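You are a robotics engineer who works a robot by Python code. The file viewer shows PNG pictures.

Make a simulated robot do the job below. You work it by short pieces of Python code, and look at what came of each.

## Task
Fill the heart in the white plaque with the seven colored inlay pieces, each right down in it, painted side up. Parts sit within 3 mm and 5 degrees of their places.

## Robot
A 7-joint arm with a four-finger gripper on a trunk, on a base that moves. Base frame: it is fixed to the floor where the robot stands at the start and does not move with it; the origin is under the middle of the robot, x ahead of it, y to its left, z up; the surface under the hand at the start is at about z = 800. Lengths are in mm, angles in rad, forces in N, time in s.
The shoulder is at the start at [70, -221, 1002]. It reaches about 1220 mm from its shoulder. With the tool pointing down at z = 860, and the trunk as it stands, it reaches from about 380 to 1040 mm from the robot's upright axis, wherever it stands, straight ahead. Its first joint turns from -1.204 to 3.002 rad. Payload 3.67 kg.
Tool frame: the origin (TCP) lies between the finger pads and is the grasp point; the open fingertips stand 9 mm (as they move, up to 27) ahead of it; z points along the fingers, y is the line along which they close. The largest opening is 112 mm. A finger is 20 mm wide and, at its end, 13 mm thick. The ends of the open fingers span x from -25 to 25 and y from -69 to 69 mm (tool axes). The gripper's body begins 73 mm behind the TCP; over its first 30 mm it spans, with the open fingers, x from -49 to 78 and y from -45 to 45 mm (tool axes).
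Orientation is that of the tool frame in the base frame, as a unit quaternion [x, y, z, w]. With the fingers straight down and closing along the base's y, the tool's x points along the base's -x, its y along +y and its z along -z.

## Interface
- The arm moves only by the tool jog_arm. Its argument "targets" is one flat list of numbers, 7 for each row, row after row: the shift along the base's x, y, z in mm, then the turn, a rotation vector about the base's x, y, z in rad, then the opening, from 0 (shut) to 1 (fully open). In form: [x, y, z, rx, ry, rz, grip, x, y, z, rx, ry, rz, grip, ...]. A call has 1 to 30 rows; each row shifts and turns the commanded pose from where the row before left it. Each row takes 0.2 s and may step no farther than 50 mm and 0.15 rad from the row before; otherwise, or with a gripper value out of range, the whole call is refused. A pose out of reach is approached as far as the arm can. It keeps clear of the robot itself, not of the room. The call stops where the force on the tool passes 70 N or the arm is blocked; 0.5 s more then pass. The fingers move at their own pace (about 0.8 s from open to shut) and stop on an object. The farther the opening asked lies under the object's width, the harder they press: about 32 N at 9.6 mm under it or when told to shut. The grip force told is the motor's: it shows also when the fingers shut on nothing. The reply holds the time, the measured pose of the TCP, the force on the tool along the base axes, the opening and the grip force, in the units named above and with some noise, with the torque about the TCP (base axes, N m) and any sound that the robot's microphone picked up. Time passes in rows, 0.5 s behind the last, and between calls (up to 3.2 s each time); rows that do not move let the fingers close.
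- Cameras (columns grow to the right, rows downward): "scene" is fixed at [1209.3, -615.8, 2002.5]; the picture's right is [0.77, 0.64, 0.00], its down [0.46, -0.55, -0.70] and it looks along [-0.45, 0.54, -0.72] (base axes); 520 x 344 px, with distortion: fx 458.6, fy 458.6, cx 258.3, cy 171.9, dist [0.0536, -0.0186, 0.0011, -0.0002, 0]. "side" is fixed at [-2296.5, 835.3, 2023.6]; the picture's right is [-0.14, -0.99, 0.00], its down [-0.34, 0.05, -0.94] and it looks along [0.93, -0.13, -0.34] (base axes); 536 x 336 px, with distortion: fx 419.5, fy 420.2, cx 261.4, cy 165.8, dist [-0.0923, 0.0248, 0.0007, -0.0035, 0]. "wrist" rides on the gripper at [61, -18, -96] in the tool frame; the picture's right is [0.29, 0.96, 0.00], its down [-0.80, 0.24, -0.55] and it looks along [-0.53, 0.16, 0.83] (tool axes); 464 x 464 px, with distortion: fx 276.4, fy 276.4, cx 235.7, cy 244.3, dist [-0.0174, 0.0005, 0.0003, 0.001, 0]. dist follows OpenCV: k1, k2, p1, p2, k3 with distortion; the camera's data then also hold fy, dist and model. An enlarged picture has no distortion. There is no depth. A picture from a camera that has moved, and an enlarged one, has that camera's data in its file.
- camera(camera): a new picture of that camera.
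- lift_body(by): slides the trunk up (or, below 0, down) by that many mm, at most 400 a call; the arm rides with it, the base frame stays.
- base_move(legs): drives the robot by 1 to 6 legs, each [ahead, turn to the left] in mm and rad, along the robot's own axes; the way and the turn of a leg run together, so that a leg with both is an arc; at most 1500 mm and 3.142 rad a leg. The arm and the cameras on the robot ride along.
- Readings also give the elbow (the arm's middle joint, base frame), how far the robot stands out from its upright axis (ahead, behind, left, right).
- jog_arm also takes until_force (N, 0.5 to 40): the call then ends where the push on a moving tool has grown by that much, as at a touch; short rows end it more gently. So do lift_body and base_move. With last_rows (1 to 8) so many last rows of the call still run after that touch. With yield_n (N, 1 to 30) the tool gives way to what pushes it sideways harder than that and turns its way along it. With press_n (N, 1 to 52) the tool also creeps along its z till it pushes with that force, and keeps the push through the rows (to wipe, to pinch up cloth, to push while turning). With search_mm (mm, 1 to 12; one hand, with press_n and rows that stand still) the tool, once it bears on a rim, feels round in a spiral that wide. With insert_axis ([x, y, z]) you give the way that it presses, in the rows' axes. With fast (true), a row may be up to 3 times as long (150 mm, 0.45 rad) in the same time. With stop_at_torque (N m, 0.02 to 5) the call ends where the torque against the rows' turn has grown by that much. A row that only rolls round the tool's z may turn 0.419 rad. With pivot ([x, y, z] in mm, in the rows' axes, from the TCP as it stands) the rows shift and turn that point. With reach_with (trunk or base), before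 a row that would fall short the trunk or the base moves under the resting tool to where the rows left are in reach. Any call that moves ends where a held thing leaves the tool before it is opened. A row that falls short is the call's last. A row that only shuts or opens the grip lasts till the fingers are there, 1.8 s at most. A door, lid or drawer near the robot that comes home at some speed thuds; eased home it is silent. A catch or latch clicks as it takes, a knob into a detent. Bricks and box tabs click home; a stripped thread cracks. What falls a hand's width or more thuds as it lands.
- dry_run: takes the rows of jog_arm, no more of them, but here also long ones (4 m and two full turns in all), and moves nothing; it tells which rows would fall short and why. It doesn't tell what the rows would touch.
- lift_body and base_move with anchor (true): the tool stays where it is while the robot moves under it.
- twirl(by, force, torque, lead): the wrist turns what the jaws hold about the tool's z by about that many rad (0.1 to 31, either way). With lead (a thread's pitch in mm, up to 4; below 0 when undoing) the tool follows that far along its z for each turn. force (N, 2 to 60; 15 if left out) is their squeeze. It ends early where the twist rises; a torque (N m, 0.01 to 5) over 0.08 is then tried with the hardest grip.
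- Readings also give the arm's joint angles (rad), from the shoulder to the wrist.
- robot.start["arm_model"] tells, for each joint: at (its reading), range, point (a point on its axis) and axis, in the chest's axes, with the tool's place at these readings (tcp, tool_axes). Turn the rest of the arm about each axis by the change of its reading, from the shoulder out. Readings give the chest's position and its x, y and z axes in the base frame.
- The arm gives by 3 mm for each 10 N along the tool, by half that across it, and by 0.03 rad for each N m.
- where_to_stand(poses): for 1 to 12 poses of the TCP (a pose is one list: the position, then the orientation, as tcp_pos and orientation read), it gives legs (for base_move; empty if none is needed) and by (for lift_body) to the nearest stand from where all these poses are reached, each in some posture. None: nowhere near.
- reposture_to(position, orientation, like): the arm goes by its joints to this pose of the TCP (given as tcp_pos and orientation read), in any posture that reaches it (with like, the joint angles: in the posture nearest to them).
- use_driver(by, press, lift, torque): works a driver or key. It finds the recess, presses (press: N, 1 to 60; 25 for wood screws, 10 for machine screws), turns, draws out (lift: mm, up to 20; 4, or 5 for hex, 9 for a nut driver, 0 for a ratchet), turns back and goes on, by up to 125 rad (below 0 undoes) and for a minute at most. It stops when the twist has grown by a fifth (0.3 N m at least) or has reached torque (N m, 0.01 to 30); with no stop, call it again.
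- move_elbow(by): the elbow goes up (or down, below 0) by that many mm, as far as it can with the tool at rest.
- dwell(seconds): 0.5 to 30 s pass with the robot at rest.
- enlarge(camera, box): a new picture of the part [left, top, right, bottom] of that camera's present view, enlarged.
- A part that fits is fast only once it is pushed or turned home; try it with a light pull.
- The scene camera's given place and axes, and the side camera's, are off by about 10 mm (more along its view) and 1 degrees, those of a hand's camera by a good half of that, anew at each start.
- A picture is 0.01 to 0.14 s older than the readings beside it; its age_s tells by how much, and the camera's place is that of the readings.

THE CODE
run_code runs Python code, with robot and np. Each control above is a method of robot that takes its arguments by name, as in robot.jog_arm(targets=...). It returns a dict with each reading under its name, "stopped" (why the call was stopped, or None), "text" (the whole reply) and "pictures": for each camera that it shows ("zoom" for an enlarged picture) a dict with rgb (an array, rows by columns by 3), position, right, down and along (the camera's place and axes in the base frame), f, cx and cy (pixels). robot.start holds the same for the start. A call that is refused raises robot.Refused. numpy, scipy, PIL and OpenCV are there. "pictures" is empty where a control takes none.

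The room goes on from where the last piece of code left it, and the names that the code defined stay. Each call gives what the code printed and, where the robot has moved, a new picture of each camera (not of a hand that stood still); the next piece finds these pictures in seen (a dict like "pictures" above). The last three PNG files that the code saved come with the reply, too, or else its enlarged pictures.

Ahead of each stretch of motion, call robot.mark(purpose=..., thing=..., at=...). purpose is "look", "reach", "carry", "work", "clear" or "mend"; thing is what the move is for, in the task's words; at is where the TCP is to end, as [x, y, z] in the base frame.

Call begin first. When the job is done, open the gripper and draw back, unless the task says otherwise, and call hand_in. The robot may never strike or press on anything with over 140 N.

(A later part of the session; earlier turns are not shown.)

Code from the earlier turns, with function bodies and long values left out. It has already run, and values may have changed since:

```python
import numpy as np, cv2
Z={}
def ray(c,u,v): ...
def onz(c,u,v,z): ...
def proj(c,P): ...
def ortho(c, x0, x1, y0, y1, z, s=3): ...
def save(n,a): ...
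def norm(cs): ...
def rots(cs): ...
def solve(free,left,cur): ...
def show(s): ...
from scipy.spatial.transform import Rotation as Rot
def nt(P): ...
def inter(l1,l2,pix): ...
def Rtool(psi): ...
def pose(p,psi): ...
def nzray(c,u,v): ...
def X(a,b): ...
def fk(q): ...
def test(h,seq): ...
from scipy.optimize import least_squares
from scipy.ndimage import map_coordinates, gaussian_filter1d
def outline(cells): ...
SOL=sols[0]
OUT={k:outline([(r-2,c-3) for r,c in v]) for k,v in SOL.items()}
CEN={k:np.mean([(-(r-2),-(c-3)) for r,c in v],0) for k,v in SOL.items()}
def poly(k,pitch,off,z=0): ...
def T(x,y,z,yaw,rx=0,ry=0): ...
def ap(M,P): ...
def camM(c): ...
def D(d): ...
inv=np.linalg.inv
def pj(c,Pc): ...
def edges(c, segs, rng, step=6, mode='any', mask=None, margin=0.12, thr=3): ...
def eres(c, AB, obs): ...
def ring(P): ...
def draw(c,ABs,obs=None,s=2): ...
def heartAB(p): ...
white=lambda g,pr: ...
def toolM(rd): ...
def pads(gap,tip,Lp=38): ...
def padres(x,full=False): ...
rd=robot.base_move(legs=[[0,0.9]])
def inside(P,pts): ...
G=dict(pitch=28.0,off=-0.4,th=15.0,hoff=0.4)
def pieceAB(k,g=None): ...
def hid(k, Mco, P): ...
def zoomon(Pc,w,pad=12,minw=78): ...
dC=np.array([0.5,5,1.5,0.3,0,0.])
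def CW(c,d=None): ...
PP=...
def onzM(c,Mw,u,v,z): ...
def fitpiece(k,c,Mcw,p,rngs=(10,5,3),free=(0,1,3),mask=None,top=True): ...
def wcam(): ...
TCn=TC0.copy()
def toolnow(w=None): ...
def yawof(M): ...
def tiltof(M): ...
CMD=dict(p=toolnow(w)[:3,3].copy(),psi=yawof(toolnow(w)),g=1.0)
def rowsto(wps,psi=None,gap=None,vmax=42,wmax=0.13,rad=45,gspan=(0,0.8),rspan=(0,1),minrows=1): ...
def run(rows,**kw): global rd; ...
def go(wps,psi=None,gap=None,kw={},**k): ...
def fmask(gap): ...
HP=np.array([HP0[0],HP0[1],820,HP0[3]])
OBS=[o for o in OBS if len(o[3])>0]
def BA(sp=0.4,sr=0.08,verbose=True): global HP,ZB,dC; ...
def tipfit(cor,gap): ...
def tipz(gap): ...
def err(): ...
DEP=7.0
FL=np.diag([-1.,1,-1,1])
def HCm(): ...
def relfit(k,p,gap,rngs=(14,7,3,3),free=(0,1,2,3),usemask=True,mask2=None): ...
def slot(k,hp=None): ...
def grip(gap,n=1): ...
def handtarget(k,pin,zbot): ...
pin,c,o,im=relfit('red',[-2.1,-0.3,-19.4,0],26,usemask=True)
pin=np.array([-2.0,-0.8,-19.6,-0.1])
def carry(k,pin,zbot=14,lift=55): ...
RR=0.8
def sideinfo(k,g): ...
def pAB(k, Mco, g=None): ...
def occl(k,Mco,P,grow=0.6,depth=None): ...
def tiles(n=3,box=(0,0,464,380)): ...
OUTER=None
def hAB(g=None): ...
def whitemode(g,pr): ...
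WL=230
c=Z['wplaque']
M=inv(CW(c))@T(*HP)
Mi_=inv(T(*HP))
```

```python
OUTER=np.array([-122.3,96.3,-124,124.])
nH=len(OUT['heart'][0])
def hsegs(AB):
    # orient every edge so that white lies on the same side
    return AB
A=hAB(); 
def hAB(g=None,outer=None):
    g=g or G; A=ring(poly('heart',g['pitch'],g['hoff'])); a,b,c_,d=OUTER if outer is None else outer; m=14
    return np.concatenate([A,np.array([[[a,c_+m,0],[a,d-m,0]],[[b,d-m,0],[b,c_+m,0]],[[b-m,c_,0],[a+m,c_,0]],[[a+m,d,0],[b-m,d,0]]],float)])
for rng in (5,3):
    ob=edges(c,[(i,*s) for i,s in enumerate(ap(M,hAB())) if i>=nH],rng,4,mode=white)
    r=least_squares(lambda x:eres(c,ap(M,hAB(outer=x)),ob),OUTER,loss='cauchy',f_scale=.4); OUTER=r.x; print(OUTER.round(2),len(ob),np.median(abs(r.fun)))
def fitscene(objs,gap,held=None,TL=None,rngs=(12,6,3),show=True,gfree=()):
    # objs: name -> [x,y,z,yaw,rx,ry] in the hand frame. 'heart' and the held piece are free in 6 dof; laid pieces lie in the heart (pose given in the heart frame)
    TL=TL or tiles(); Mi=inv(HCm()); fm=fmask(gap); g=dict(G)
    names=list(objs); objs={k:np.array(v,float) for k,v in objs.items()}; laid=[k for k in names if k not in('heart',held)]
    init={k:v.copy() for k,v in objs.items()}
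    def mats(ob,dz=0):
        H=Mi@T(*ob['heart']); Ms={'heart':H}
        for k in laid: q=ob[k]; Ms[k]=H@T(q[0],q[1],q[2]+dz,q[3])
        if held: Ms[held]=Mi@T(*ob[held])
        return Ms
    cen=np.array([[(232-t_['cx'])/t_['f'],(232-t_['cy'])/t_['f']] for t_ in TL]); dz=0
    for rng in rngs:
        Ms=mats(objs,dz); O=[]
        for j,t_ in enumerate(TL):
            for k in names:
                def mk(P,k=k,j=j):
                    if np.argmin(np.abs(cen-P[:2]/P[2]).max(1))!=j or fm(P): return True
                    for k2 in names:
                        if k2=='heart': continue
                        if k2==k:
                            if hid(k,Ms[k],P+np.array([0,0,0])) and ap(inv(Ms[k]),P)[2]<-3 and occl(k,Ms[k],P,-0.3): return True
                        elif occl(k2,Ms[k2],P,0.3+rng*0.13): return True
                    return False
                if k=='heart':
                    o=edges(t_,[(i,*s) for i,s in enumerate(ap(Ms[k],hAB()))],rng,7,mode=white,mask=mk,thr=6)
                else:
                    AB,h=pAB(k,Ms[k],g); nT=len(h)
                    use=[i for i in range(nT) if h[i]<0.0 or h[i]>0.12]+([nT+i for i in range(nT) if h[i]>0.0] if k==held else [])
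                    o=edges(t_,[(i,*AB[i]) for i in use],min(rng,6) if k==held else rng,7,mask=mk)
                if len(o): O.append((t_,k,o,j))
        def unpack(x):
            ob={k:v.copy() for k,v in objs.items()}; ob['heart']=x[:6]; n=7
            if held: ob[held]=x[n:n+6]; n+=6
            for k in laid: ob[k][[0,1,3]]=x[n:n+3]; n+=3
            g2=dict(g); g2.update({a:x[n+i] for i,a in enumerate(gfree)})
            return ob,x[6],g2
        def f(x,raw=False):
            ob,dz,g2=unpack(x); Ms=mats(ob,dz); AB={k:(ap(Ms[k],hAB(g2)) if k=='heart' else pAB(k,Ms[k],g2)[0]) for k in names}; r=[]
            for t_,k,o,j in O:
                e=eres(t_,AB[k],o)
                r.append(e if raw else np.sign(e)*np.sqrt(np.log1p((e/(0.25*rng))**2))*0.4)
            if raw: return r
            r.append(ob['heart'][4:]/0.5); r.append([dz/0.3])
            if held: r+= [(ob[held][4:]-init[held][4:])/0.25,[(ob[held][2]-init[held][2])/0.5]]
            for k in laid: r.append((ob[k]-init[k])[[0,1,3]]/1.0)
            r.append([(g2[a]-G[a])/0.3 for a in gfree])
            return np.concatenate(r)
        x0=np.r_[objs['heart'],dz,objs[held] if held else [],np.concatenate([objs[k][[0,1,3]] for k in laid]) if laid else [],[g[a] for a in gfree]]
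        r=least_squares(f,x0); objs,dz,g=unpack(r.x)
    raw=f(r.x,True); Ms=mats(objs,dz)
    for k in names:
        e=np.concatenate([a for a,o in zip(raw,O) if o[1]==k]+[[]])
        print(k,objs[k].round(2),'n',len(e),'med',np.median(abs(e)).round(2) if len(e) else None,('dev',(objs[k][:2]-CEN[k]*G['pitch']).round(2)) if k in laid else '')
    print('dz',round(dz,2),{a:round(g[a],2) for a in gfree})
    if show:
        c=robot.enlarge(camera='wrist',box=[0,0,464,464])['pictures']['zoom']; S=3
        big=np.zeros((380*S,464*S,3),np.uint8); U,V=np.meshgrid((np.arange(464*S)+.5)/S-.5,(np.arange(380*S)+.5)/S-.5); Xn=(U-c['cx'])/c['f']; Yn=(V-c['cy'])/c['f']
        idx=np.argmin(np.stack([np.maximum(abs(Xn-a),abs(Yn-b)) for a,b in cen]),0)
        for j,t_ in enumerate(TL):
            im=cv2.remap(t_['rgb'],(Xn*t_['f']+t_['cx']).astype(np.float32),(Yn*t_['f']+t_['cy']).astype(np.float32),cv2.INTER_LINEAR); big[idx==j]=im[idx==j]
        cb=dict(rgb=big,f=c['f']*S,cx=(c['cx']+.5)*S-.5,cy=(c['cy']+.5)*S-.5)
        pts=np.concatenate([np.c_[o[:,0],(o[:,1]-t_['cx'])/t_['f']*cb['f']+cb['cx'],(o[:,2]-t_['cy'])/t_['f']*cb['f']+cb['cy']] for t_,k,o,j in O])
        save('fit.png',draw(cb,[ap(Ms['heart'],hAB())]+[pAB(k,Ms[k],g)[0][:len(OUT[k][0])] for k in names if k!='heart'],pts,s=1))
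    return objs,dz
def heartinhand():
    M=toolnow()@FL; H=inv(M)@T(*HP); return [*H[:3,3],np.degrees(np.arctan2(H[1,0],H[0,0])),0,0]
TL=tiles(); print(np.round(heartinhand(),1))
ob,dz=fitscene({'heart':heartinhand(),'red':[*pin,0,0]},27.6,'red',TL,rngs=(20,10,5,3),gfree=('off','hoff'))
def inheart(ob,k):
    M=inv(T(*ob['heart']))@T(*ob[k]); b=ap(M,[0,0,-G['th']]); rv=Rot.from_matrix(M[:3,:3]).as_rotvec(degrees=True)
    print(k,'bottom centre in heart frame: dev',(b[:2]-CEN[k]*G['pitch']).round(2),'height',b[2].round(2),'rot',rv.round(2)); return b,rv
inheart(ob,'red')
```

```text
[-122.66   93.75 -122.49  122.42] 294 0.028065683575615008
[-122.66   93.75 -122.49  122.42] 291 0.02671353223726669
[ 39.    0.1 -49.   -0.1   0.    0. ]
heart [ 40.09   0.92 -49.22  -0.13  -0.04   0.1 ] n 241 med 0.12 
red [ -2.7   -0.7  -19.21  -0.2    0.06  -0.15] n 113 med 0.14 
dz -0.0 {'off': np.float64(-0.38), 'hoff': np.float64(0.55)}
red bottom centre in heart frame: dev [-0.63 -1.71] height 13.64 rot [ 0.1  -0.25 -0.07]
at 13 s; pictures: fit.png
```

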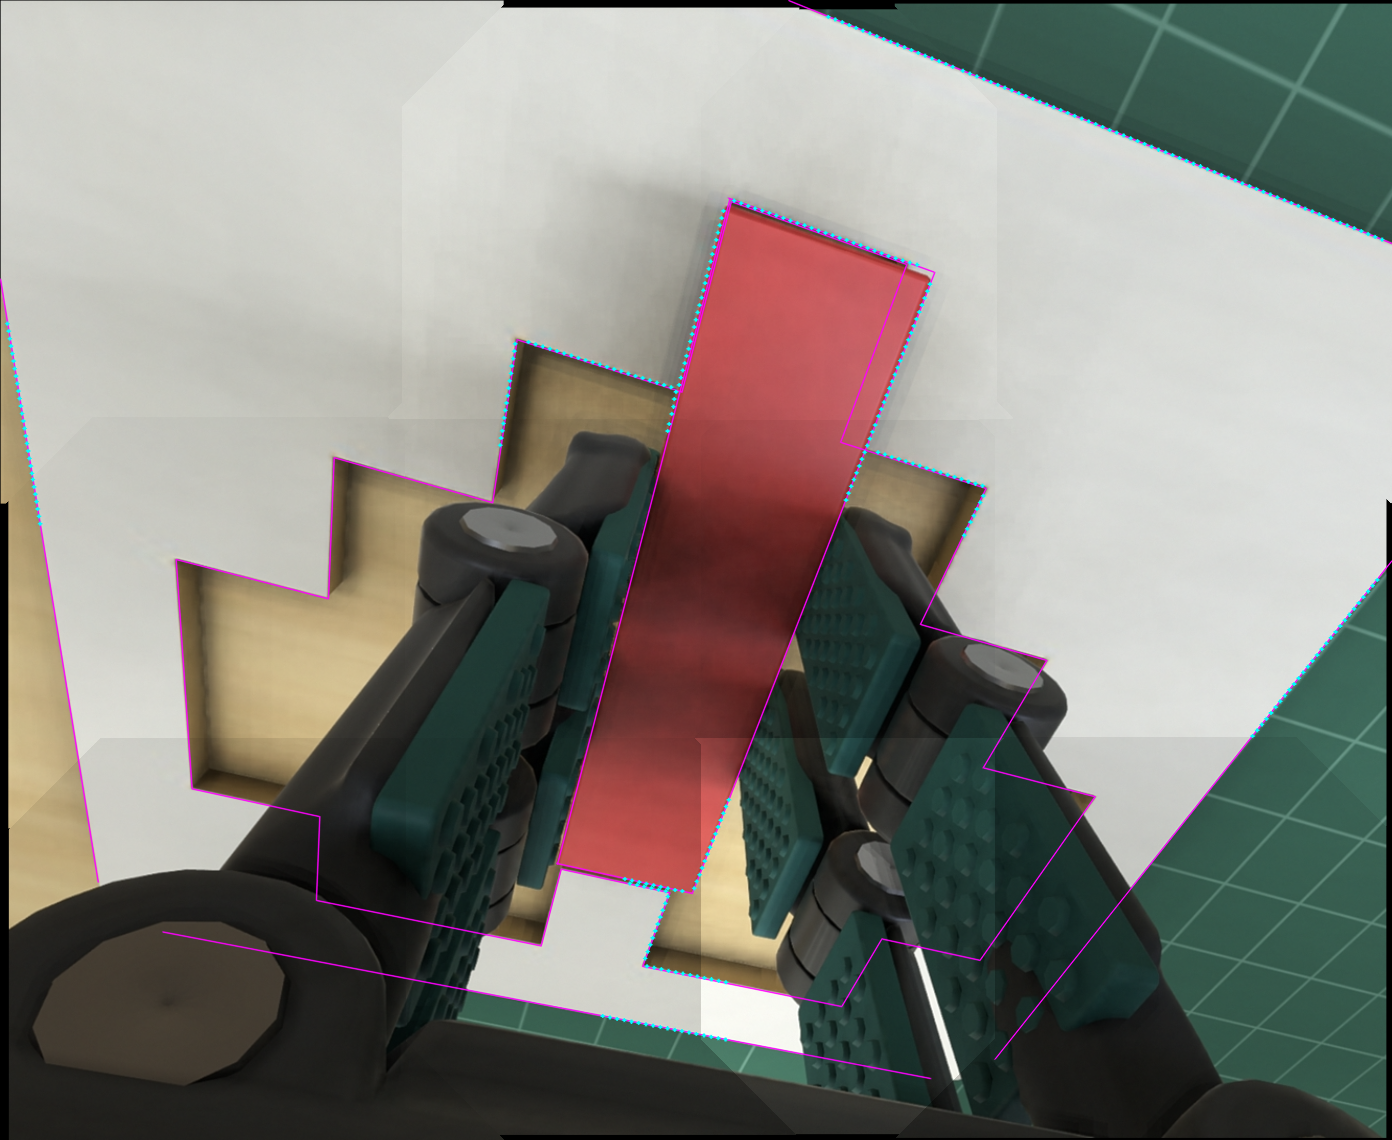

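```python
def hsv(pr): return cv2.cvtColor((np.clip(pr,0,255)/255).astype(np.float32)[None],cv2.COLOR_RGB2HSV)[0]
HUE={}
for v,k,c,o in OBS:
    if v==1:
        kk=k.split('_')[0]; cell=np.array([(-(r-2),-(c_-3)) for r,c_ in SOL[kk]]); uv=pj(c,ap(inv(CW(c))@T(*PP[k]),np.c_[(cell-CEN[kk])*28,np.zeros(len(cell))])).astype(int)
        col=np.median(c['rgb'][uv[:,1],uv[:,0]],0); HUE[kk]=hsv(col[None])[0]
print({k:v.round(2) for k,v in HUE.items()}, hsv(Z['h0']['rgb'][250:251,230].astype(float)))
def hd(a,b): return np.abs((a-b+180)%360-180)
def iswood(h): return (h[:,0]>22)&(h[:,0]<52)&(h[:,1]>0.22)
def white(g,pr):
    h=hsv(pr); i=np.roll(h,6,0); o=np.roll(h,-6,0)
    return g[:,2]*((o[:,1]<0.16)&(o[:,2]>0.35)&(iswood(i)|((hd(i[:,0],160)<14)&(i[:,1]>0.3)&OUTERFLAG[0])))
OUTERFLAG=[False]
def pmode(k,bottom=False):
    tol={'orange':7,'yellow':6}.get(k,16)
    def m(g,pr):
        h=hsv(pr); i=np.roll(h,5,0)
        ok=iswood(i) if bottom else (hd(i[:,0],HUE[k][0])<tol)&(i[:,1]>HUE[k][1]*0.6)
        return np.linalg.norm(g,axis=1),ok
    return m
def edges(c,segs,rng,step=6,mode='any',mask=None,margin=0.12,thr=3):
    im=c['rgb'].astype(float); H,W=im.shape[:2]; out=[]
    s=np.arange(-rng-4,rng+4.01,0.5)
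    for i,A,B in segs:
        if min(A[2],B[2])<10: continue
        a,b=pj(c,np.array([A,B])); Ln=np.linalg.norm(b-a)
        if Ln<6: continue
        d=(b-a)/Ln; nn=np.array([-d[1],d[0]]); m=min(max(6,rng*0.8),Ln*0.3)
        for tt in np.arange(m,Ln-m,step):
            p=a+d*tt
            if not(rng+5<p[0]<W-rng-6 and rng+5<p[1]<H-rng-6): continue
            if mask is not None:
                w=(tt/Ln/B[2])/((1-tt/Ln)/A[2]+tt/Ln/B[2])
                if mask(A+(B-A)*w): continue
            pts=p+s[:,None,None]*nn+np.array([-1.5,0,1.5])[None,:,None]*d
            pr=np.stack([map_coordinates(im[...,ch],[pts[...,1],pts[...,0]],order=1).mean(1) for ch in range(3)],1)
            g=gaussian_filter1d(pr,1.6,axis=0,order=1)*2; ok=1
            if mode=='any': sc_=np.linalg.norm(g,axis=1)
            else:
                sc_=mode(g,pr)
                if isinstance(sc_,tuple): sc_,ok=sc_
            wv=sc_*ok*np.exp(-0.5*(s/(rng*0.9))**2); wv[:8]=0; wv[-8:]=0
            pk=np.r_[False,(sc_[1:-1]>=sc_[:-2])&(sc_[1:-1]>sc_[2:]),False]; wv=wv*pk
            j=int(np.argmax(wv))
            if wv[j]<=0 or sc_[j]<thr: continue
            den=sc_[j-1]-2*sc_[j]+sc_[j+1]; o=s[j]+0.25*(sc_[j-1]-sc_[j+1])/den
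            out.append((i,*(p+o*nn)))
    return np.array(out).reshape(-1,3)
def wmode(outer):
    def m(g,pr):
        h=hsv(pr); i=np.roll(h,6,0); o=np.roll(h,-6,0)
        return g[:,2],(o[:,1]<0.17)&(o[:,2]>0.3)&(iswood(i)|((hd(i[:,0],160)<16)&(i[:,1]>0.25)&outer))
    return m
def fmask(gap):
    TCt=TCn@D(dC); c0=TCt[:3,3]; tz=tipz(gap); s=np.linspace(0.05,1,90)[:,None]
    def m(P):
        p=ap(TCt,P); q=c0+(p-c0)*s; x,y,z=q[:,0],abs(q[:,1]+0.7),q[:,2]
        a=(abs(x-.4)<26.3)&(y>gap/2+0.3)&(y<gap/2+15)&(z<tz+1)&(z>tz-46)
        yc=gap/2+14+(20-gap/2-14)*np.clip((tz-42-z)/(tz-42+96),0,1)
        b=(abs(x-.4)<27)&(y>yc-13)&(y<yc+11)&(z<=tz-32)
        v=P[1]/P[2]-0.14*P[0]/P[2]
        return a.any() or b.any() or v>0.40
    return m
def fitscene(objs,gap,held=None,TL=None,rngs=(20,10,5,3),show=True,gfree=(),lsd=1.0):
    TL=TL or tiles(); Mi=inv(HCm()); fm=fmask(gap); g=dict(G)
    names=list(objs); objs={k:np.array(v,float) for k,v in objs.items()}; laid=[k for k in names if k not in('heart',held)]
    init={k:v.copy() for k,v in objs.items()}
    def mats(ob,dz=0):
        H=Mi@T(*ob['heart']); Ms={'heart':H}
        for k in laid: q=ob[k]; Ms[k]=H@T(q[0],q[1],q[2]+dz,q[3])
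        if held: Ms[held]=Mi@T(*ob[held])
        return Ms
    cen=np.array([[(232-t_['cx'])/t_['f'],(232-t_['cy'])/t_['f']] for t_ in TL]); dz=0
    for it,rng in enumerate(rngs):
        Ms=mats(objs,dz); O=[]
        for j,t_ in enumerate(TL):
            for k in names:
                def mk(P,k=k,j=j):
                    if np.argmin(np.abs(cen-P[:2]/P[2]).max(1))!=j or fm(P): return True
                    for k2 in names:
                        if k2=='heart': continue
                        if k2==k:
                            if ap(inv(Ms[k]),P)[2]<-3 and occl(k,Ms[k],P,-0.45): return True
                        elif occl(k2,Ms[k2],P,0.3+rng*0.1): return True
                    return False
                if k=='heart':
                    S_=[(i,*s) for i,s in enumerate(ap(Ms[k],hAB(g)))]
                    o=np.concatenate([edges(t_,S_[:nH],rng,7,mode=wmode(False),mask=mk,thr=6),edges(t_,S_[nH:],rng,12,mode=wmode(True),mask=mk,thr=6)])
                else:
                    if it==0 and k!=held and len(rngs)>2: continue
                    AB,h=pAB(k,Ms[k],g); nT=len(h)
                    o=edges(t_,[(i,*AB[i]) for i in range(nT) if h[i]<0.004 or h[i]>0.12],min(rng,7),7,mode=pmode(k),mask=mk)
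                    if k==held: o=np.concatenate([o,edges(t_,[(nT+i,*AB[nT+i]) for i in range(nT) if h[i]>0.03],min(rng,5),7,mode=pmode(k,True),mask=mk)])
                if len(o): O.append((t_,k,o,j))
        def unpack(x):
            ob={k:v.copy() for k,v in objs.items()}; ob['heart']=x[:6]; n=7
            if held: ob[held]=x[n:n+6]; n+=6
            for k in laid: ob[k][[0,1,3]]=x[n:n+3]; n+=3
            g2=dict(g); g2.update({a:x[n+i] for i,a in enumerate(gfree)})
            return ob,x[6],g2
        def f(x,raw=False):
            ob,dz,g2=unpack(x); Ms=mats(ob,dz); AB={k:(ap(Ms[k],hAB(g2)) if k=='heart' else pAB(k,Ms[k],g2)[0]) for k in names}; r=[]
            for t_,k,o,j in O:
                e=eres(t_,AB[k],o)
                r.append(e if raw else np.sign(e)*np.sqrt(np.log1p((e/(0.25*rng))**2))*0.4)
            if raw: return r
            r.append(ob['heart'][4:]/0.5); r.append([dz/0.3])
            if held: r+= [(ob[held][4:]-init[held][4:])/0.25,(ob[held][:4]-init[held][:4])/[2,2,0.5,2]]
            for k in laid: r.append((ob[k]-init[k])[[0,1,3]]/lsd)
            r.append([(g2[a]-G[a])/0.3 for a in gfree])
            return np.concatenate(r)
        x0=np.r_[objs['heart'],dz,objs[held] if held else [],np.concatenate([objs[k][[0,1,3]] for k in laid]) if laid else [],[g[a] for a in gfree]]
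        r=least_squares(f,x0); objs,dz,g=unpack(r.x)
    raw=f(r.x,True); Ms=mats(objs,dz)
    for k in names:
        e=np.concatenate([a for a,o in zip(raw,O) if o[1]==k]+[[]]); ids=np.concatenate([o[2][:,0] for o in O if o[1]==k]+[[]])
        print(k,objs[k].round(2),'n',len(e),'med',np.median(abs(e)).round(2) if len(e) else None,('dev',(objs[k][:2]-CEN[k]*G['pitch']).round(2)) if k in laid else '',{int(i):(int((ids==i).sum()),round(float(np.median(e[ids==i])),1)) for i in np.unique(ids)} if k!='heart' else '')
    print('dz',round(dz,2),{a:round(float(g[a]),2) for a in gfree})
    if show:
        c=robot.enlarge(camera='wrist',box=[0,0,464,464])['pictures']['zoom']; S=3
        big=np.zeros((380*S,464*S,3),np.uint8); U,V=np.meshgrid((np.arange(464*S)+.5)/S-.5,(np.arange(380*S)+.5)/S-.5); Xn=(U-c['cx'])/c['f']; Yn=(V-c['cy'])/c['f']
        idx=np.argmin(np.stack([np.maximum(abs(Xn-a),abs(Yn-b)) for a,b in cen]),0)
        for j,t_ in enumerate(TL):
            im=cv2.remap(t_['rgb'],(Xn*t_['f']+t_['cx']).astype(np.float32),(Yn*t_['f']+t_['cy']).astype(np.float32),cv2.INTER_LINEAR); big[idx==j]=im[idx==j]
        cb=dict(rgb=big,f=c['f']*S,cx=(c['cx']+.5)*S-.5,cy=(c['cy']+.5)*S-.5)
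        pts=np.concatenate([np.c_[o[:,0],(o[:,1]-t_['cx'])/t_['f']*cb['f']+cb['cx'],(o[:,2]-t_['cy'])/t_['f']*cb['f']+cb['cy']] for t_,k,o,j in O])
        save('fit.png',draw(cb,[ap(Ms['heart'],hAB(g))]+[pAB(k,Ms[k],g)[0][:len(OUT[k][0])] for k in names if k!='heart'],pts,s=1))
    return objs,dz
G['r']=0.8
ob,dz=fitscene({'heart':ob['heart'],'red':[*pin,0,0]},27.6,'red',TL,rngs=(6,4,3),gfree=('off','hoff'))
inheart(ob,'red')
```

```text
{'green': array([113.33,   0.52,   0.41], dtype=float32), 'pink': array([332.88,   0.38,   0.75], dtype=float32), 'yellow': array([51.35,  0.62,  0.72], dtype=float32), 'purple': array([272.8 ,   0.48,   0.61], dtype=float32), 'blue': array([214.72,   0.59,   0.72], dtype=float32), 'orange': array([26.15,  0.56,  0.76], dtype=float32), 'red': array([3.47, 0.66, 0.72], dtype=float32)} [[42.727253    0.3203883   0.80784315]]
heart [ 40.1    0.96 -49.26  -0.12  -0.05   0.14] n 284 med 0.13  
red [ -2.02  -0.67 -19.72  -0.16  -0.01   0.02] n 125 med 0.08  {1: (7, -0.0), 2: (89, -0.0), 3: (29, 0.0)}
dz 0.0 {'off': -0.29, 'hoff': 0.59}
red bottom centre in heart frame: dev [-0.02 -1.72] height 13.14 rot [ 0.05 -0.11 -0.04]
at 13 s; pictures: fit.png
```

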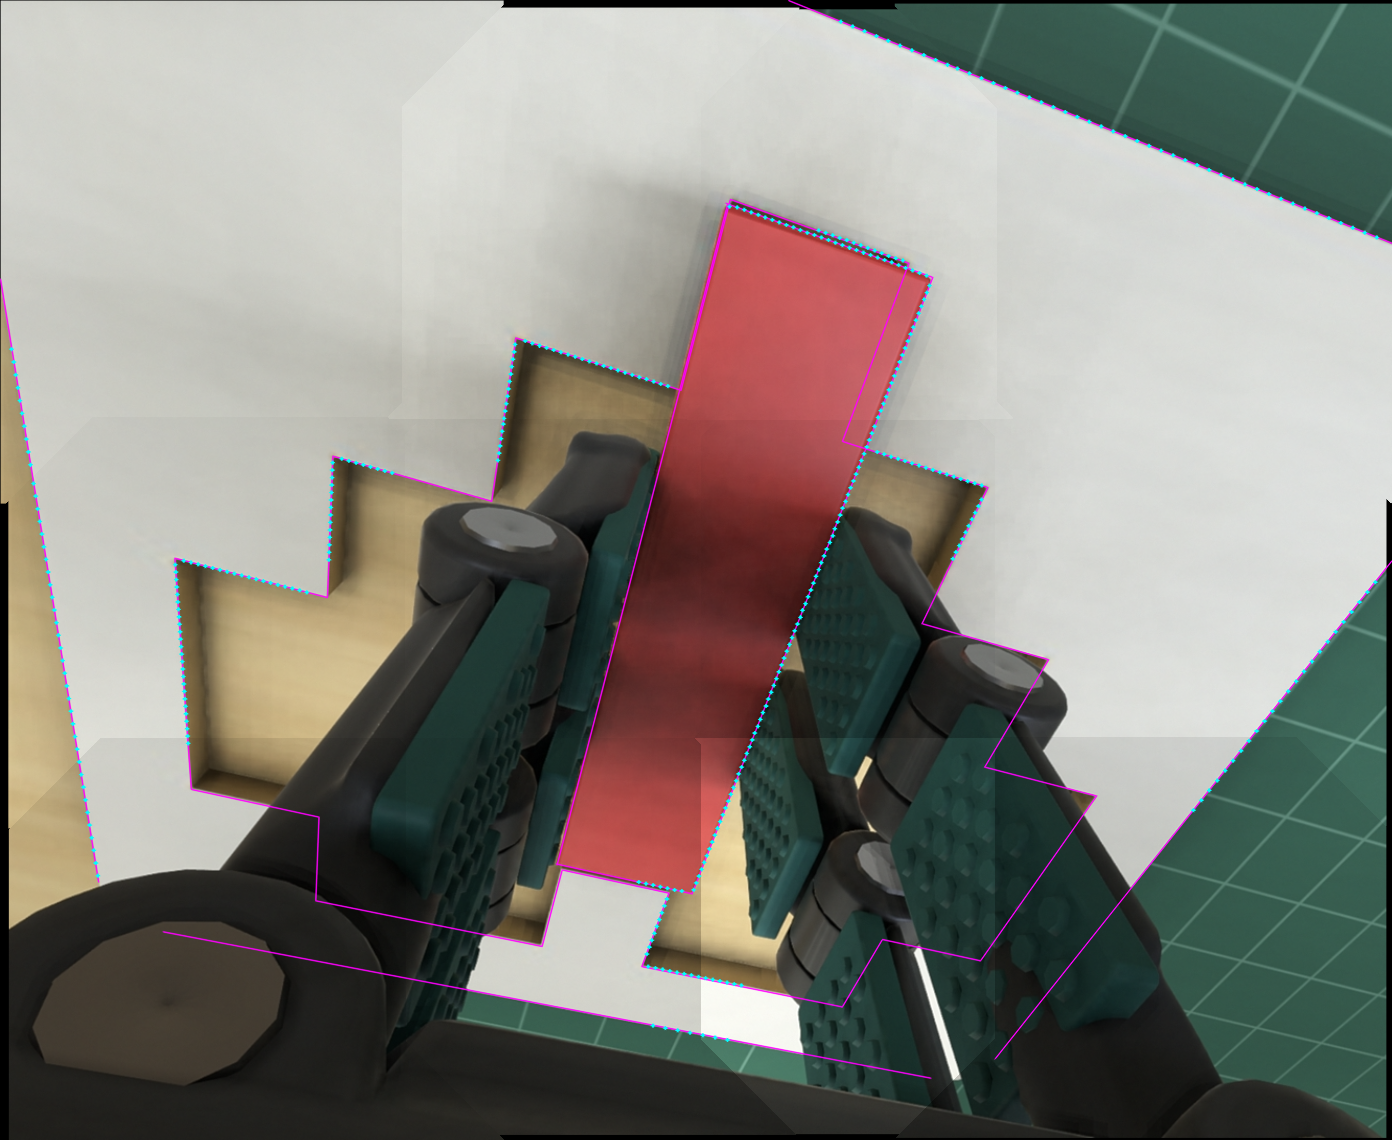

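```python
G.update(off=-0.27,hoff=0.57)
def corr(ob,k,bias=(0,0),h=1.5,byaw=0):
    b,rv=inheart(ob,k); M=inv(T(*ob['heart']))@T(*ob[k]); tcp=inv(T(*ob['heart']))[:3,3]
    dy=byaw-rv[2]; b2=tcp+Rot.from_euler('z',dy,degrees=True).apply(b-tcp)
    d=np.r_[CEN[k]*G['pitch']+bias,h]-b2
    return Rot.from_euler('z',HP[3],degrees=True).apply(d),dy
def shifted(ob,d,dy):
    # predicted heart pose in the hand frame after a move
    dh=Rot.from_euler('z',-CMD['psi']+dy,degrees=True).apply(d); H=inv(T(*dh,dy))@T(*ob['heart'])
    o=dict(ob); o['heart']=np.r_[H[:3,3],ob['heart'][3]-dy,ob['heart'][4:]]; return o
def lower(ob,k,bias=(0,0),h=1.5,byaw=0):
    d,dy=corr(ob,k,bias,h,byaw); print('move',d.round(2),round(dy,2)); a=np.radians(dy)
    run([[d[0]*.7,d[1]*.7,d[2]*.5,0,0,a*.7,CMD['g']],[d[0]*.3,d[1]*.3,d[2]*.5,0,0,a*.3,CMD['g']]])
    return shifted(ob,d,dy)
robot.mark(purpose='carry',thing='red inlay piece',at=[678.4,-9.7,848])
ob=lower(ob,'red',(-0.2,0))
ob,dz=fitscene(ob,27.6,'red',rngs=(8,4,3)); inheart(ob,'red')
```

```text
red bottom centre in heart frame: dev [-0.02 -1.72] height 13.14 rot [ 0.05 -0.11 -0.04]
move [ -1.03   1.39 -11.64] 0.04
rows 2 stopped None | cmd [678.2  -9.8 856.6] 30.5 | cam-tool [678.3 -10.6 858. ] 30.62 [-0.05  0.  ] | tcp [680.1, -9.9, 857.1] F [-0.5, -0.8, 0.8] gap 27.6 31.3 q [2.883, 0.211, -0.724, 2.307, 0.033, -0.503, -0.408] []
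heart [ 40.48  -2.5  -37.54  -0.21  -0.14   0.22] n 269 med 0.25  
red [ -2.    -0.65 -19.86  -0.16  -0.01   0.05] n 123 med 0.07  {1: (7, -0.1), 2: (88, -0.0), 3: (28, 0.0)}
dz 0.0 {}
red bottom centre in heart frame: dev [-0.36  1.69] height 1.22 rot [ 0.13 -0.17  0.05]
at 14 s; pictures: scene, wrist, side, fit.png
```

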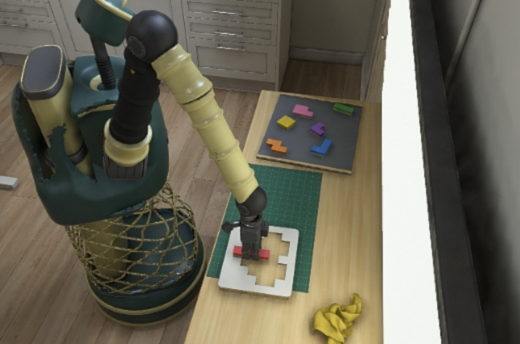

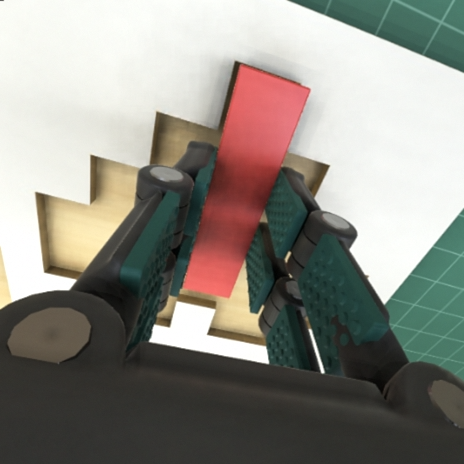

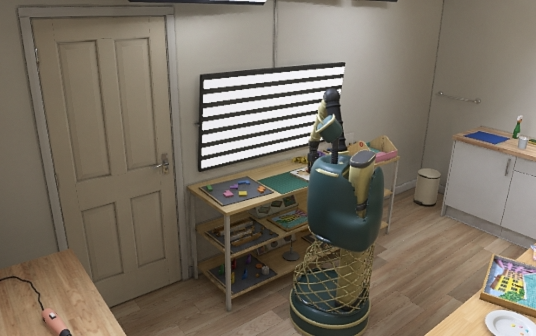

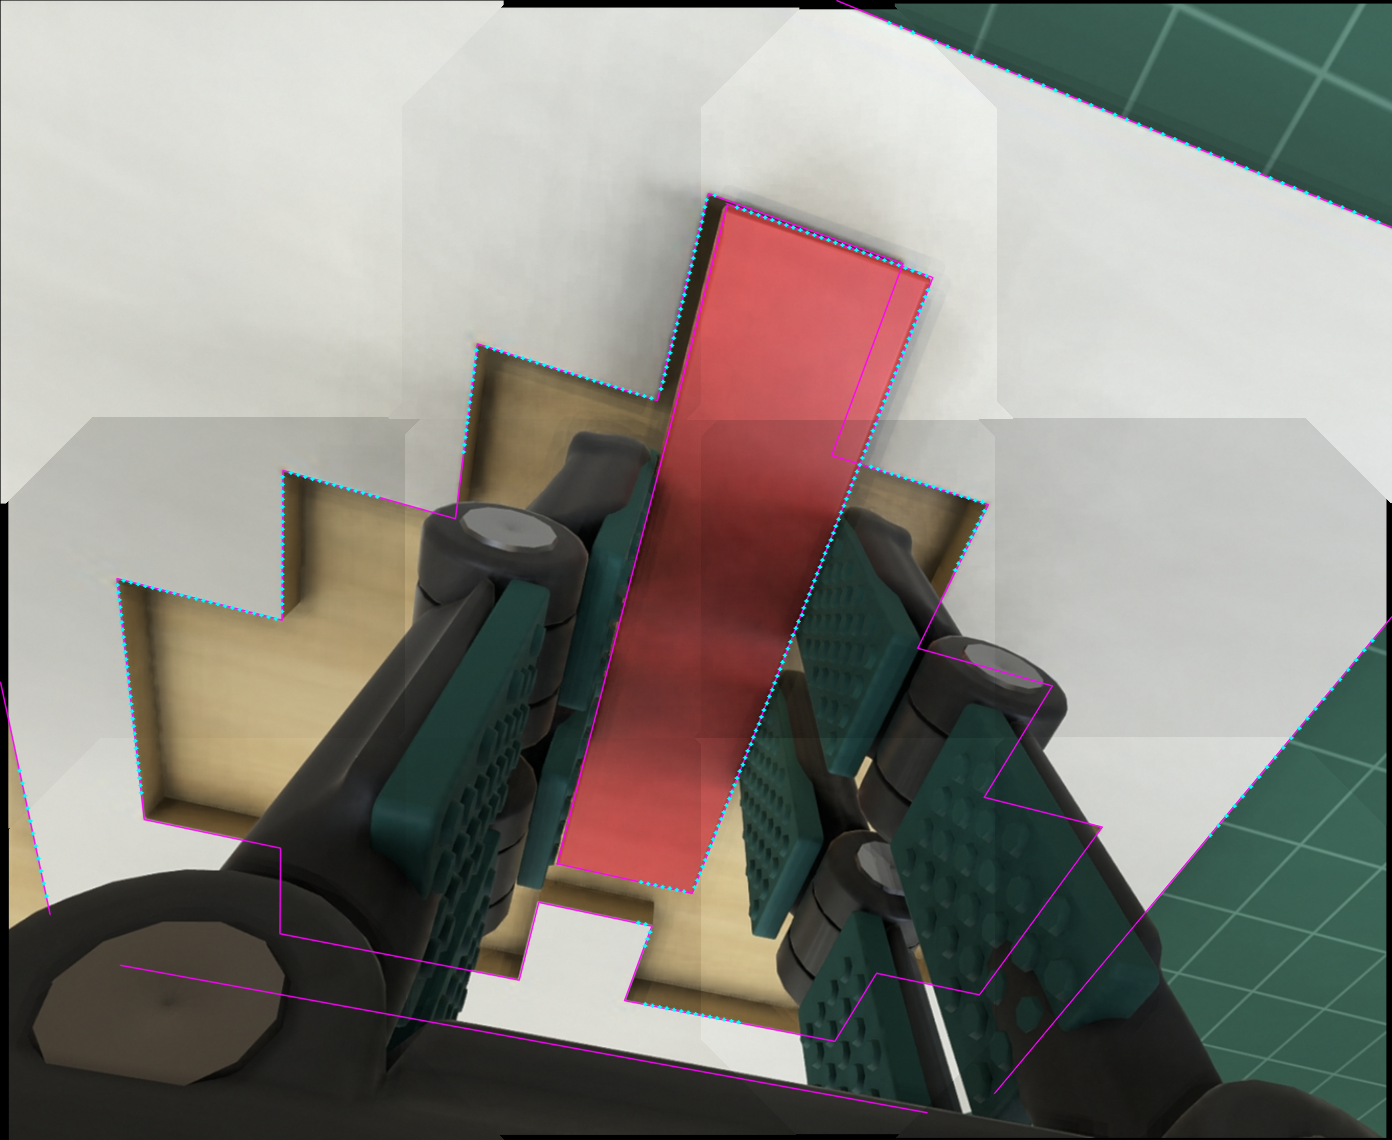

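```python
d,dy=corr(ob,'red',(-0.2,0),1.0); d[:2]*=0.8; print(d)
run([[*d,0,0,0,CMD['g']]]); ob=shifted(ob,d,0)
ob,dz=fitscene(ob,27.6,'red',rngs=(12,5,3),show=False); inheart(ob,'red')
```

```text
red bottom centre in heart frame: dev [-0.36  1.69] height 1.22 rot [ 0.13 -0.17  0.05]
[ 0.79077747 -1.10192422 -0.22345859]
rows 1 stopped None | cmd [679.  -10.9 856.4] 30.5 | cam-tool [680.  -11.6 855.9] 30.48 [-0.02 -0.1 ] | tcp [679.6, -11.5, 855.5] F [-0.3, -0.2, 0.4] gap 27.6 31.5 q [2.882, 0.215, -0.726, 2.306, 0.033, -0.501, -0.41] []
heart [ 39.89  -1.   -36.73  -0.2   -0.17   0.21] n 302 med 0.34  
red [ -2.02  -0.65 -19.85  -0.16  -0.01   0.04] n 123 med 0.08  {1: (7, -0.0), 2: (88, -0.1), 3: (28, 0.0)}
dz 0.0 {}
red bottom centre in heart frame: dev [0.22 0.2 ] height 0.42 rot [ 0.16 -0.17  0.04]
at 14 s; pictures: scene, wrist, side, 141_zoom.png, 142_zoom.png, 143_zoom.png
```

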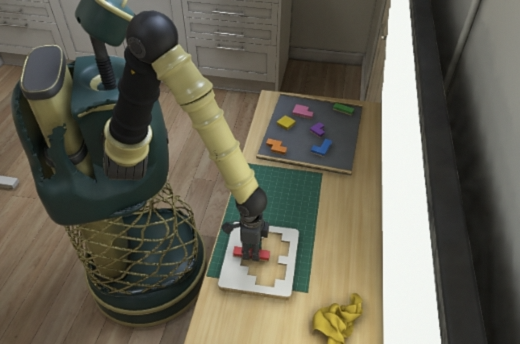

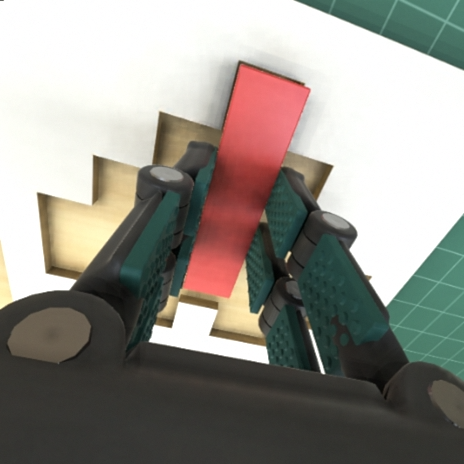

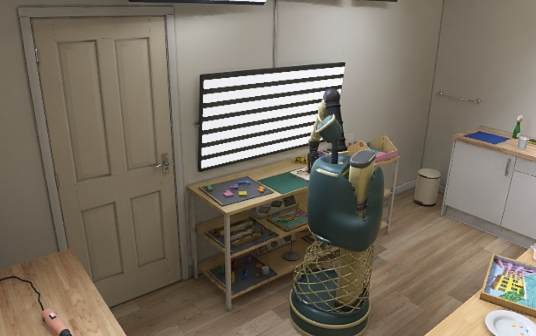

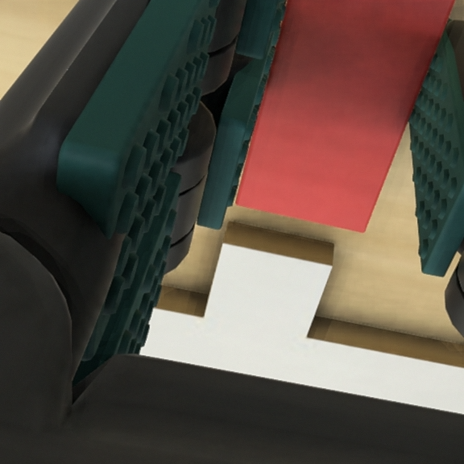

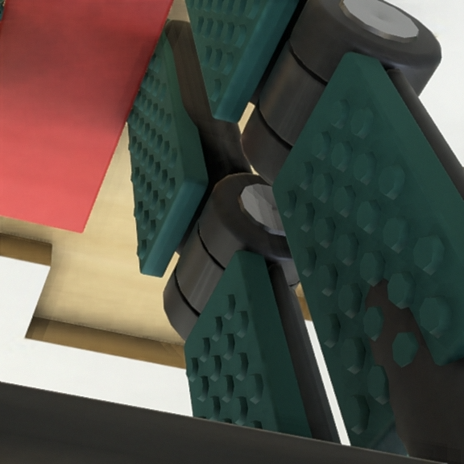

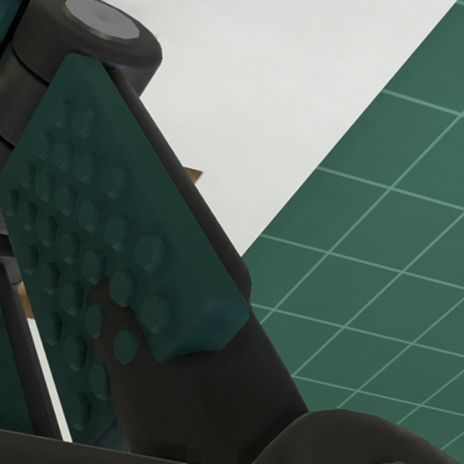

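```python
def sink(ob,k,bias=(0,0),gain=0.7,over=2.0,F=6):
    d,dy=corr(ob,k,bias,-DEP); n_=int(np.ceil((abs(d[2])+over)/2.5)); R_=np.zeros((n_,7)); R_[:,6]=CMD['g']; R_[:,2]=(d[2]-over)/n_; R_[0,:2]=d[:2]*gain; R_[0,5]=np.radians(dy)*gain
    z0=toolnow()[2,3]; run(R_,until_force=F); print('expected',d[2].round(1),'went',(toolnow()[2,3]-z0).round(1),rd['torque'])
    return shifted(ob,d,dy*gain)
ob=sink(ob,'red',(0,0))
ob,dz=fitscene(ob,27.6,'red',rngs=(12,5,3)); inheart(ob,'red')
```

```text
red bottom centre in heart frame: dev [0.22 0.2 ] height 0.42 rot [ 0.16 -0.17  0.04]
rows 4 stopped stopped in row 4: the force on the tool changed by as much as was asked; the commanded pose now lies on the row's line, as far along as the tool got | cmd [680.9 -10.6 849.6] 30.48 | cam-tool [680.9 -10.6 849.6] 30.48 [-0.21 -0.22] | tcp [679.8, -12.2, 848.9] F [0.0, 0.3, 0.6] gap 27.6 31.9 q [2.873, 0.222, -0.724, 2.309, 0.031, -0.485, -0.408] []
expected -7.4 went -6.3 [-0.02, 0.01, 0.0]
heart [ 40.84  -0.93 -30.17  -0.2   -0.05   0.15] n 265 med 0.3  
red [ -2.01  -0.65 -19.86  -0.16  -0.01   0.05] n 123 med 0.08  {1: (7, -0.0), 2: (88, -0.0), 3: (28, -0.0)}
dz 0.0 {}
red bottom centre in heart frame: dev [-0.71  0.13] height -6.11 rot [ 0.03 -0.1   0.04]
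at 16 s; pictures: scene, wrist, side, fit.png
```

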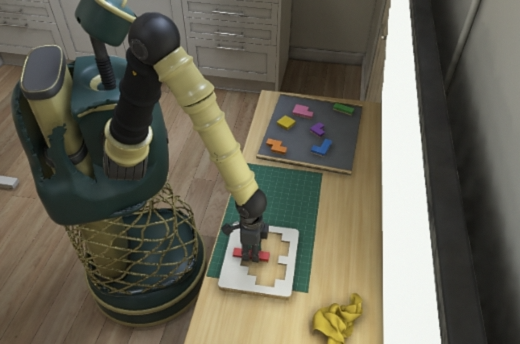

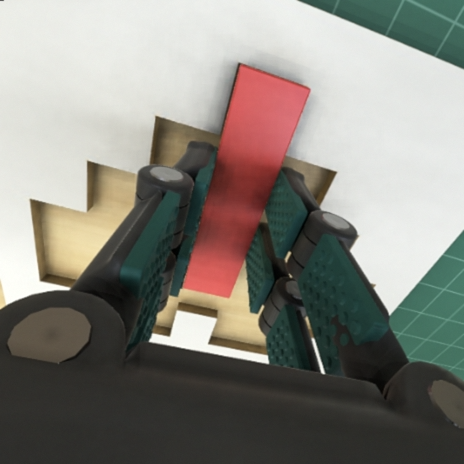

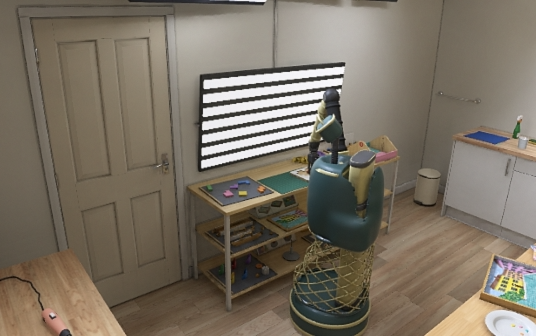

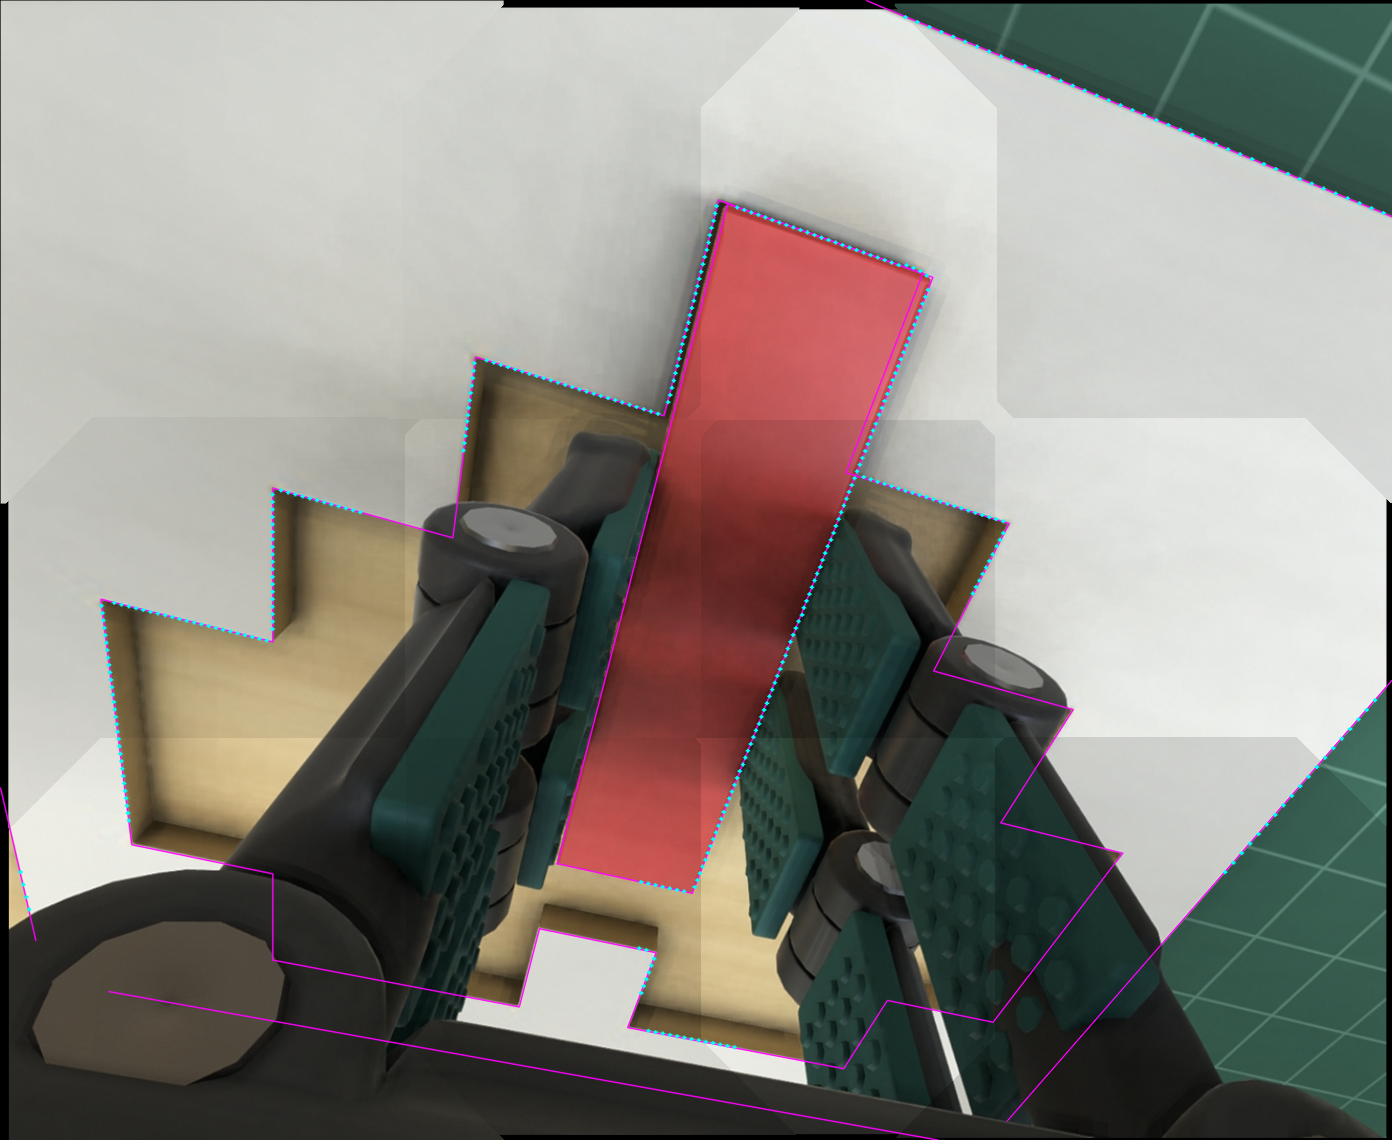

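```python
LAID={'red':[CEN['red'][0]*G['pitch']-0.7,0.1,G['th']-DEP,0]}
pt=G['pitch']
# grasp point in the heart frame, hand yaw relative to the heart, width
GR={'purple':((-1.5*pt,43.0),90,2*pt-.5),
    'pink':((1.5*pt,1.5*pt),-90,2*pt-.5),
    'blue':((0.5*pt,3*pt+15),-90,2*pt-.5),
    'orange':((0,-2.5*pt),0,2*pt-.5),
    'green':((-pt,-pt-14.05),90,3*pt-.5),
    'yellow':((2*pt+14,-1.5*pt),0,2*pt-.5)}
def graspM(k,depth=6.5):
    (gx,gy),a,wd=GR[k]; return T(gx-CEN[k][0]*pt,gy-CEN[k][1]*pt,tipz(wd)-depth,a)
def clearance(k,op):
    M=T(*PP[k])@graspM(k); pts=ap(M,[[x,s*y,0] for x in np.linspace(-25,25,21) for y in np.linspace(op/2,op/2+15,6) for s in(-1,1)])[:,:2]; o={}
    for k2 in PP:
        if k2 in LAID or '_' in k2 or k2==k: continue
        P=ap(T(*PP[k2]),poly(k2,pt,0))[:,:2].astype(np.float32); o[k2]=round(min(-cv2.pointPolygonTest(P,(float(a),float(b)),True) for a,b in pts))
    return o
def release_and_reach(prev,k,open_by=7,hover=42):
    M=T(*PP[k])@graspM(k); psi=np.degrees(np.arctan2(M[1,0],M[0,0])); tg=M[:3,3]+[0,0,hover]; op=GR[k][2]+15
    print('target',tg.round(1),round(psi,1),clearance(k,op))
    a=CMD['p'].copy(); robot.mark(purpose='clear',thing=prev+' inlay piece',at=list(map(float,a+[0,0,20])))
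    g1=(rd['finger_gap']+open_by)/112
    run([[0,0,0,0,0,0,g1],[0,0,5,0,0,0,g1],[0,0,15,0,0,0,g1]])
    robot.mark(purpose='reach',thing=k+' inlay piece',at=list(map(float,tg)))
    R_=rowsto([CMD['p']+[0,0,40],tg+[0,0,25],tg],psi,op,vmax=48,rad=30,rspan=(0.03,0.95),gspan=(0.1,0.7))
    t_=robot.dry_run(targets=[float(v) for v in R_.ravel()])['text']; print(t_)
    if 'every row' in t_: run(R_)
def fitone(k,p,gap,rngs=(22,10,5,3),zsd=None,tilt=False):
    w=wcam(); Mi=inv(HCm()); p=np.array(list(p)+[0]*(6-len(p)),float); p0=p.copy(); fm=fmask(gap)
    c=zoomon(ap(Mi@T(*p),pieceAB(k)[:,0]),w,pad=20)
    for rng in rngs:
        M=Mi@T(*p); AB,h=pAB(k,M); nT=len(h); mk=lambda P: fm(P) or (ap(inv(M),P)[2]<-3 and occl(k,M,P,-0.45))
        o=edges(c,[(i,*AB[i]) for i in range(nT) if h[i]<0.02 or (h[i]>0.12 and rng<8)],rng,5,mode=pmode(k),mask=mk)
        o=np.concatenate([o,edges(c,[(nT+i,*AB[nT+i]) for i in range(nT) if h[i]>0.03],rng,5,mode=lambda g,pr:(np.linalg.norm(g,axis=1),iswood(np.roll(hsv(pr),4,0))&~iswood(np.roll(hsv(pr),-6,0))),mask=mk)])
        def f(x):
            e=eres(c,pAB(k,Mi@T(*x))[0],o); return np.r_[np.sign(e)*np.sqrt(np.log1p((e/(0.25*rng))**2))*0.4,x[4:]/(1.0 if tilt else 0.15),(x[2]-p0[2])/(zsd or 2)]
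        p=least_squares(f,p).x
    e=eres(c,pAB(k,Mi@T(*p))[0],o); print(k,'in hand frame',p.round(2),len(o),np.median(abs(e)).round(2),{int(i):(int((o[:,0]==i).sum()),round(float(np.median(e[o[:,0]==i])),1)) for i in np.unique(o[:,0])})
    save('one.png',draw(c,[pAB(k,Mi@T(*p))[0]],o)); return p
def pieceinhand(k):
    H=inv(toolnow()@FL)@T(*PP[k]); return [*H[:3,3],np.degrees(np.arctan2(H[1,0],H[0,0]))]
release_and_reach('red','purple')
print(np.round(pieceinhand('purple'),1)); ph=fitone('purple',pieceinhand('purple'),rd['finger_gap'])
```

```text
target [501.9 619.8 880.9] -8.0 {'green': 104, 'pink': 50, 'yellow': 71, 'blue': 31, 'orange': 119}
rows 3 stopped None | cmd [680.9 -10.6 869.6] 30.48 | cam-tool [677.7 -12.8 869.2] 30.62 [-0.25 -0.05] | tcp [679.6, -14.4, 870.8] F [0.6, 0.4, -0.2] gap 34.9 0.0 q [2.904, 0.197, -0.735, 2.302, 0.028, -0.531, -0.41] []
every row is in reach
rows 17 stopped None | cmd [501.9 619.8 880.9] -7.98 | cam-tool [501.  620.7 881.3] -7.66 [ 0.01 -0.03] | tcp [499.9, 619.9, 880.1] F [-0.2, -0.6, 0.4] gap 70.8 0.1 q [2.473, -0.222, 0.18, 1.557, 0.077, -0.888, 1.265] []
[ -4.6  -5.5 -59.7 -90.3]
purple in hand frame [ -4.31  -5.12 -58.01 -90.1   -0.03   0.08] 252 0.34 {0: (59, -0.2), 1: (53, 0.0), 2: (24, 0.2), 3: (23, -1.4), 4: (25, -0.5), 5: (26, 0.2), 6: (42, 2.3)}
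at 21 s; pictures: scene, wrist, side, one.png
```

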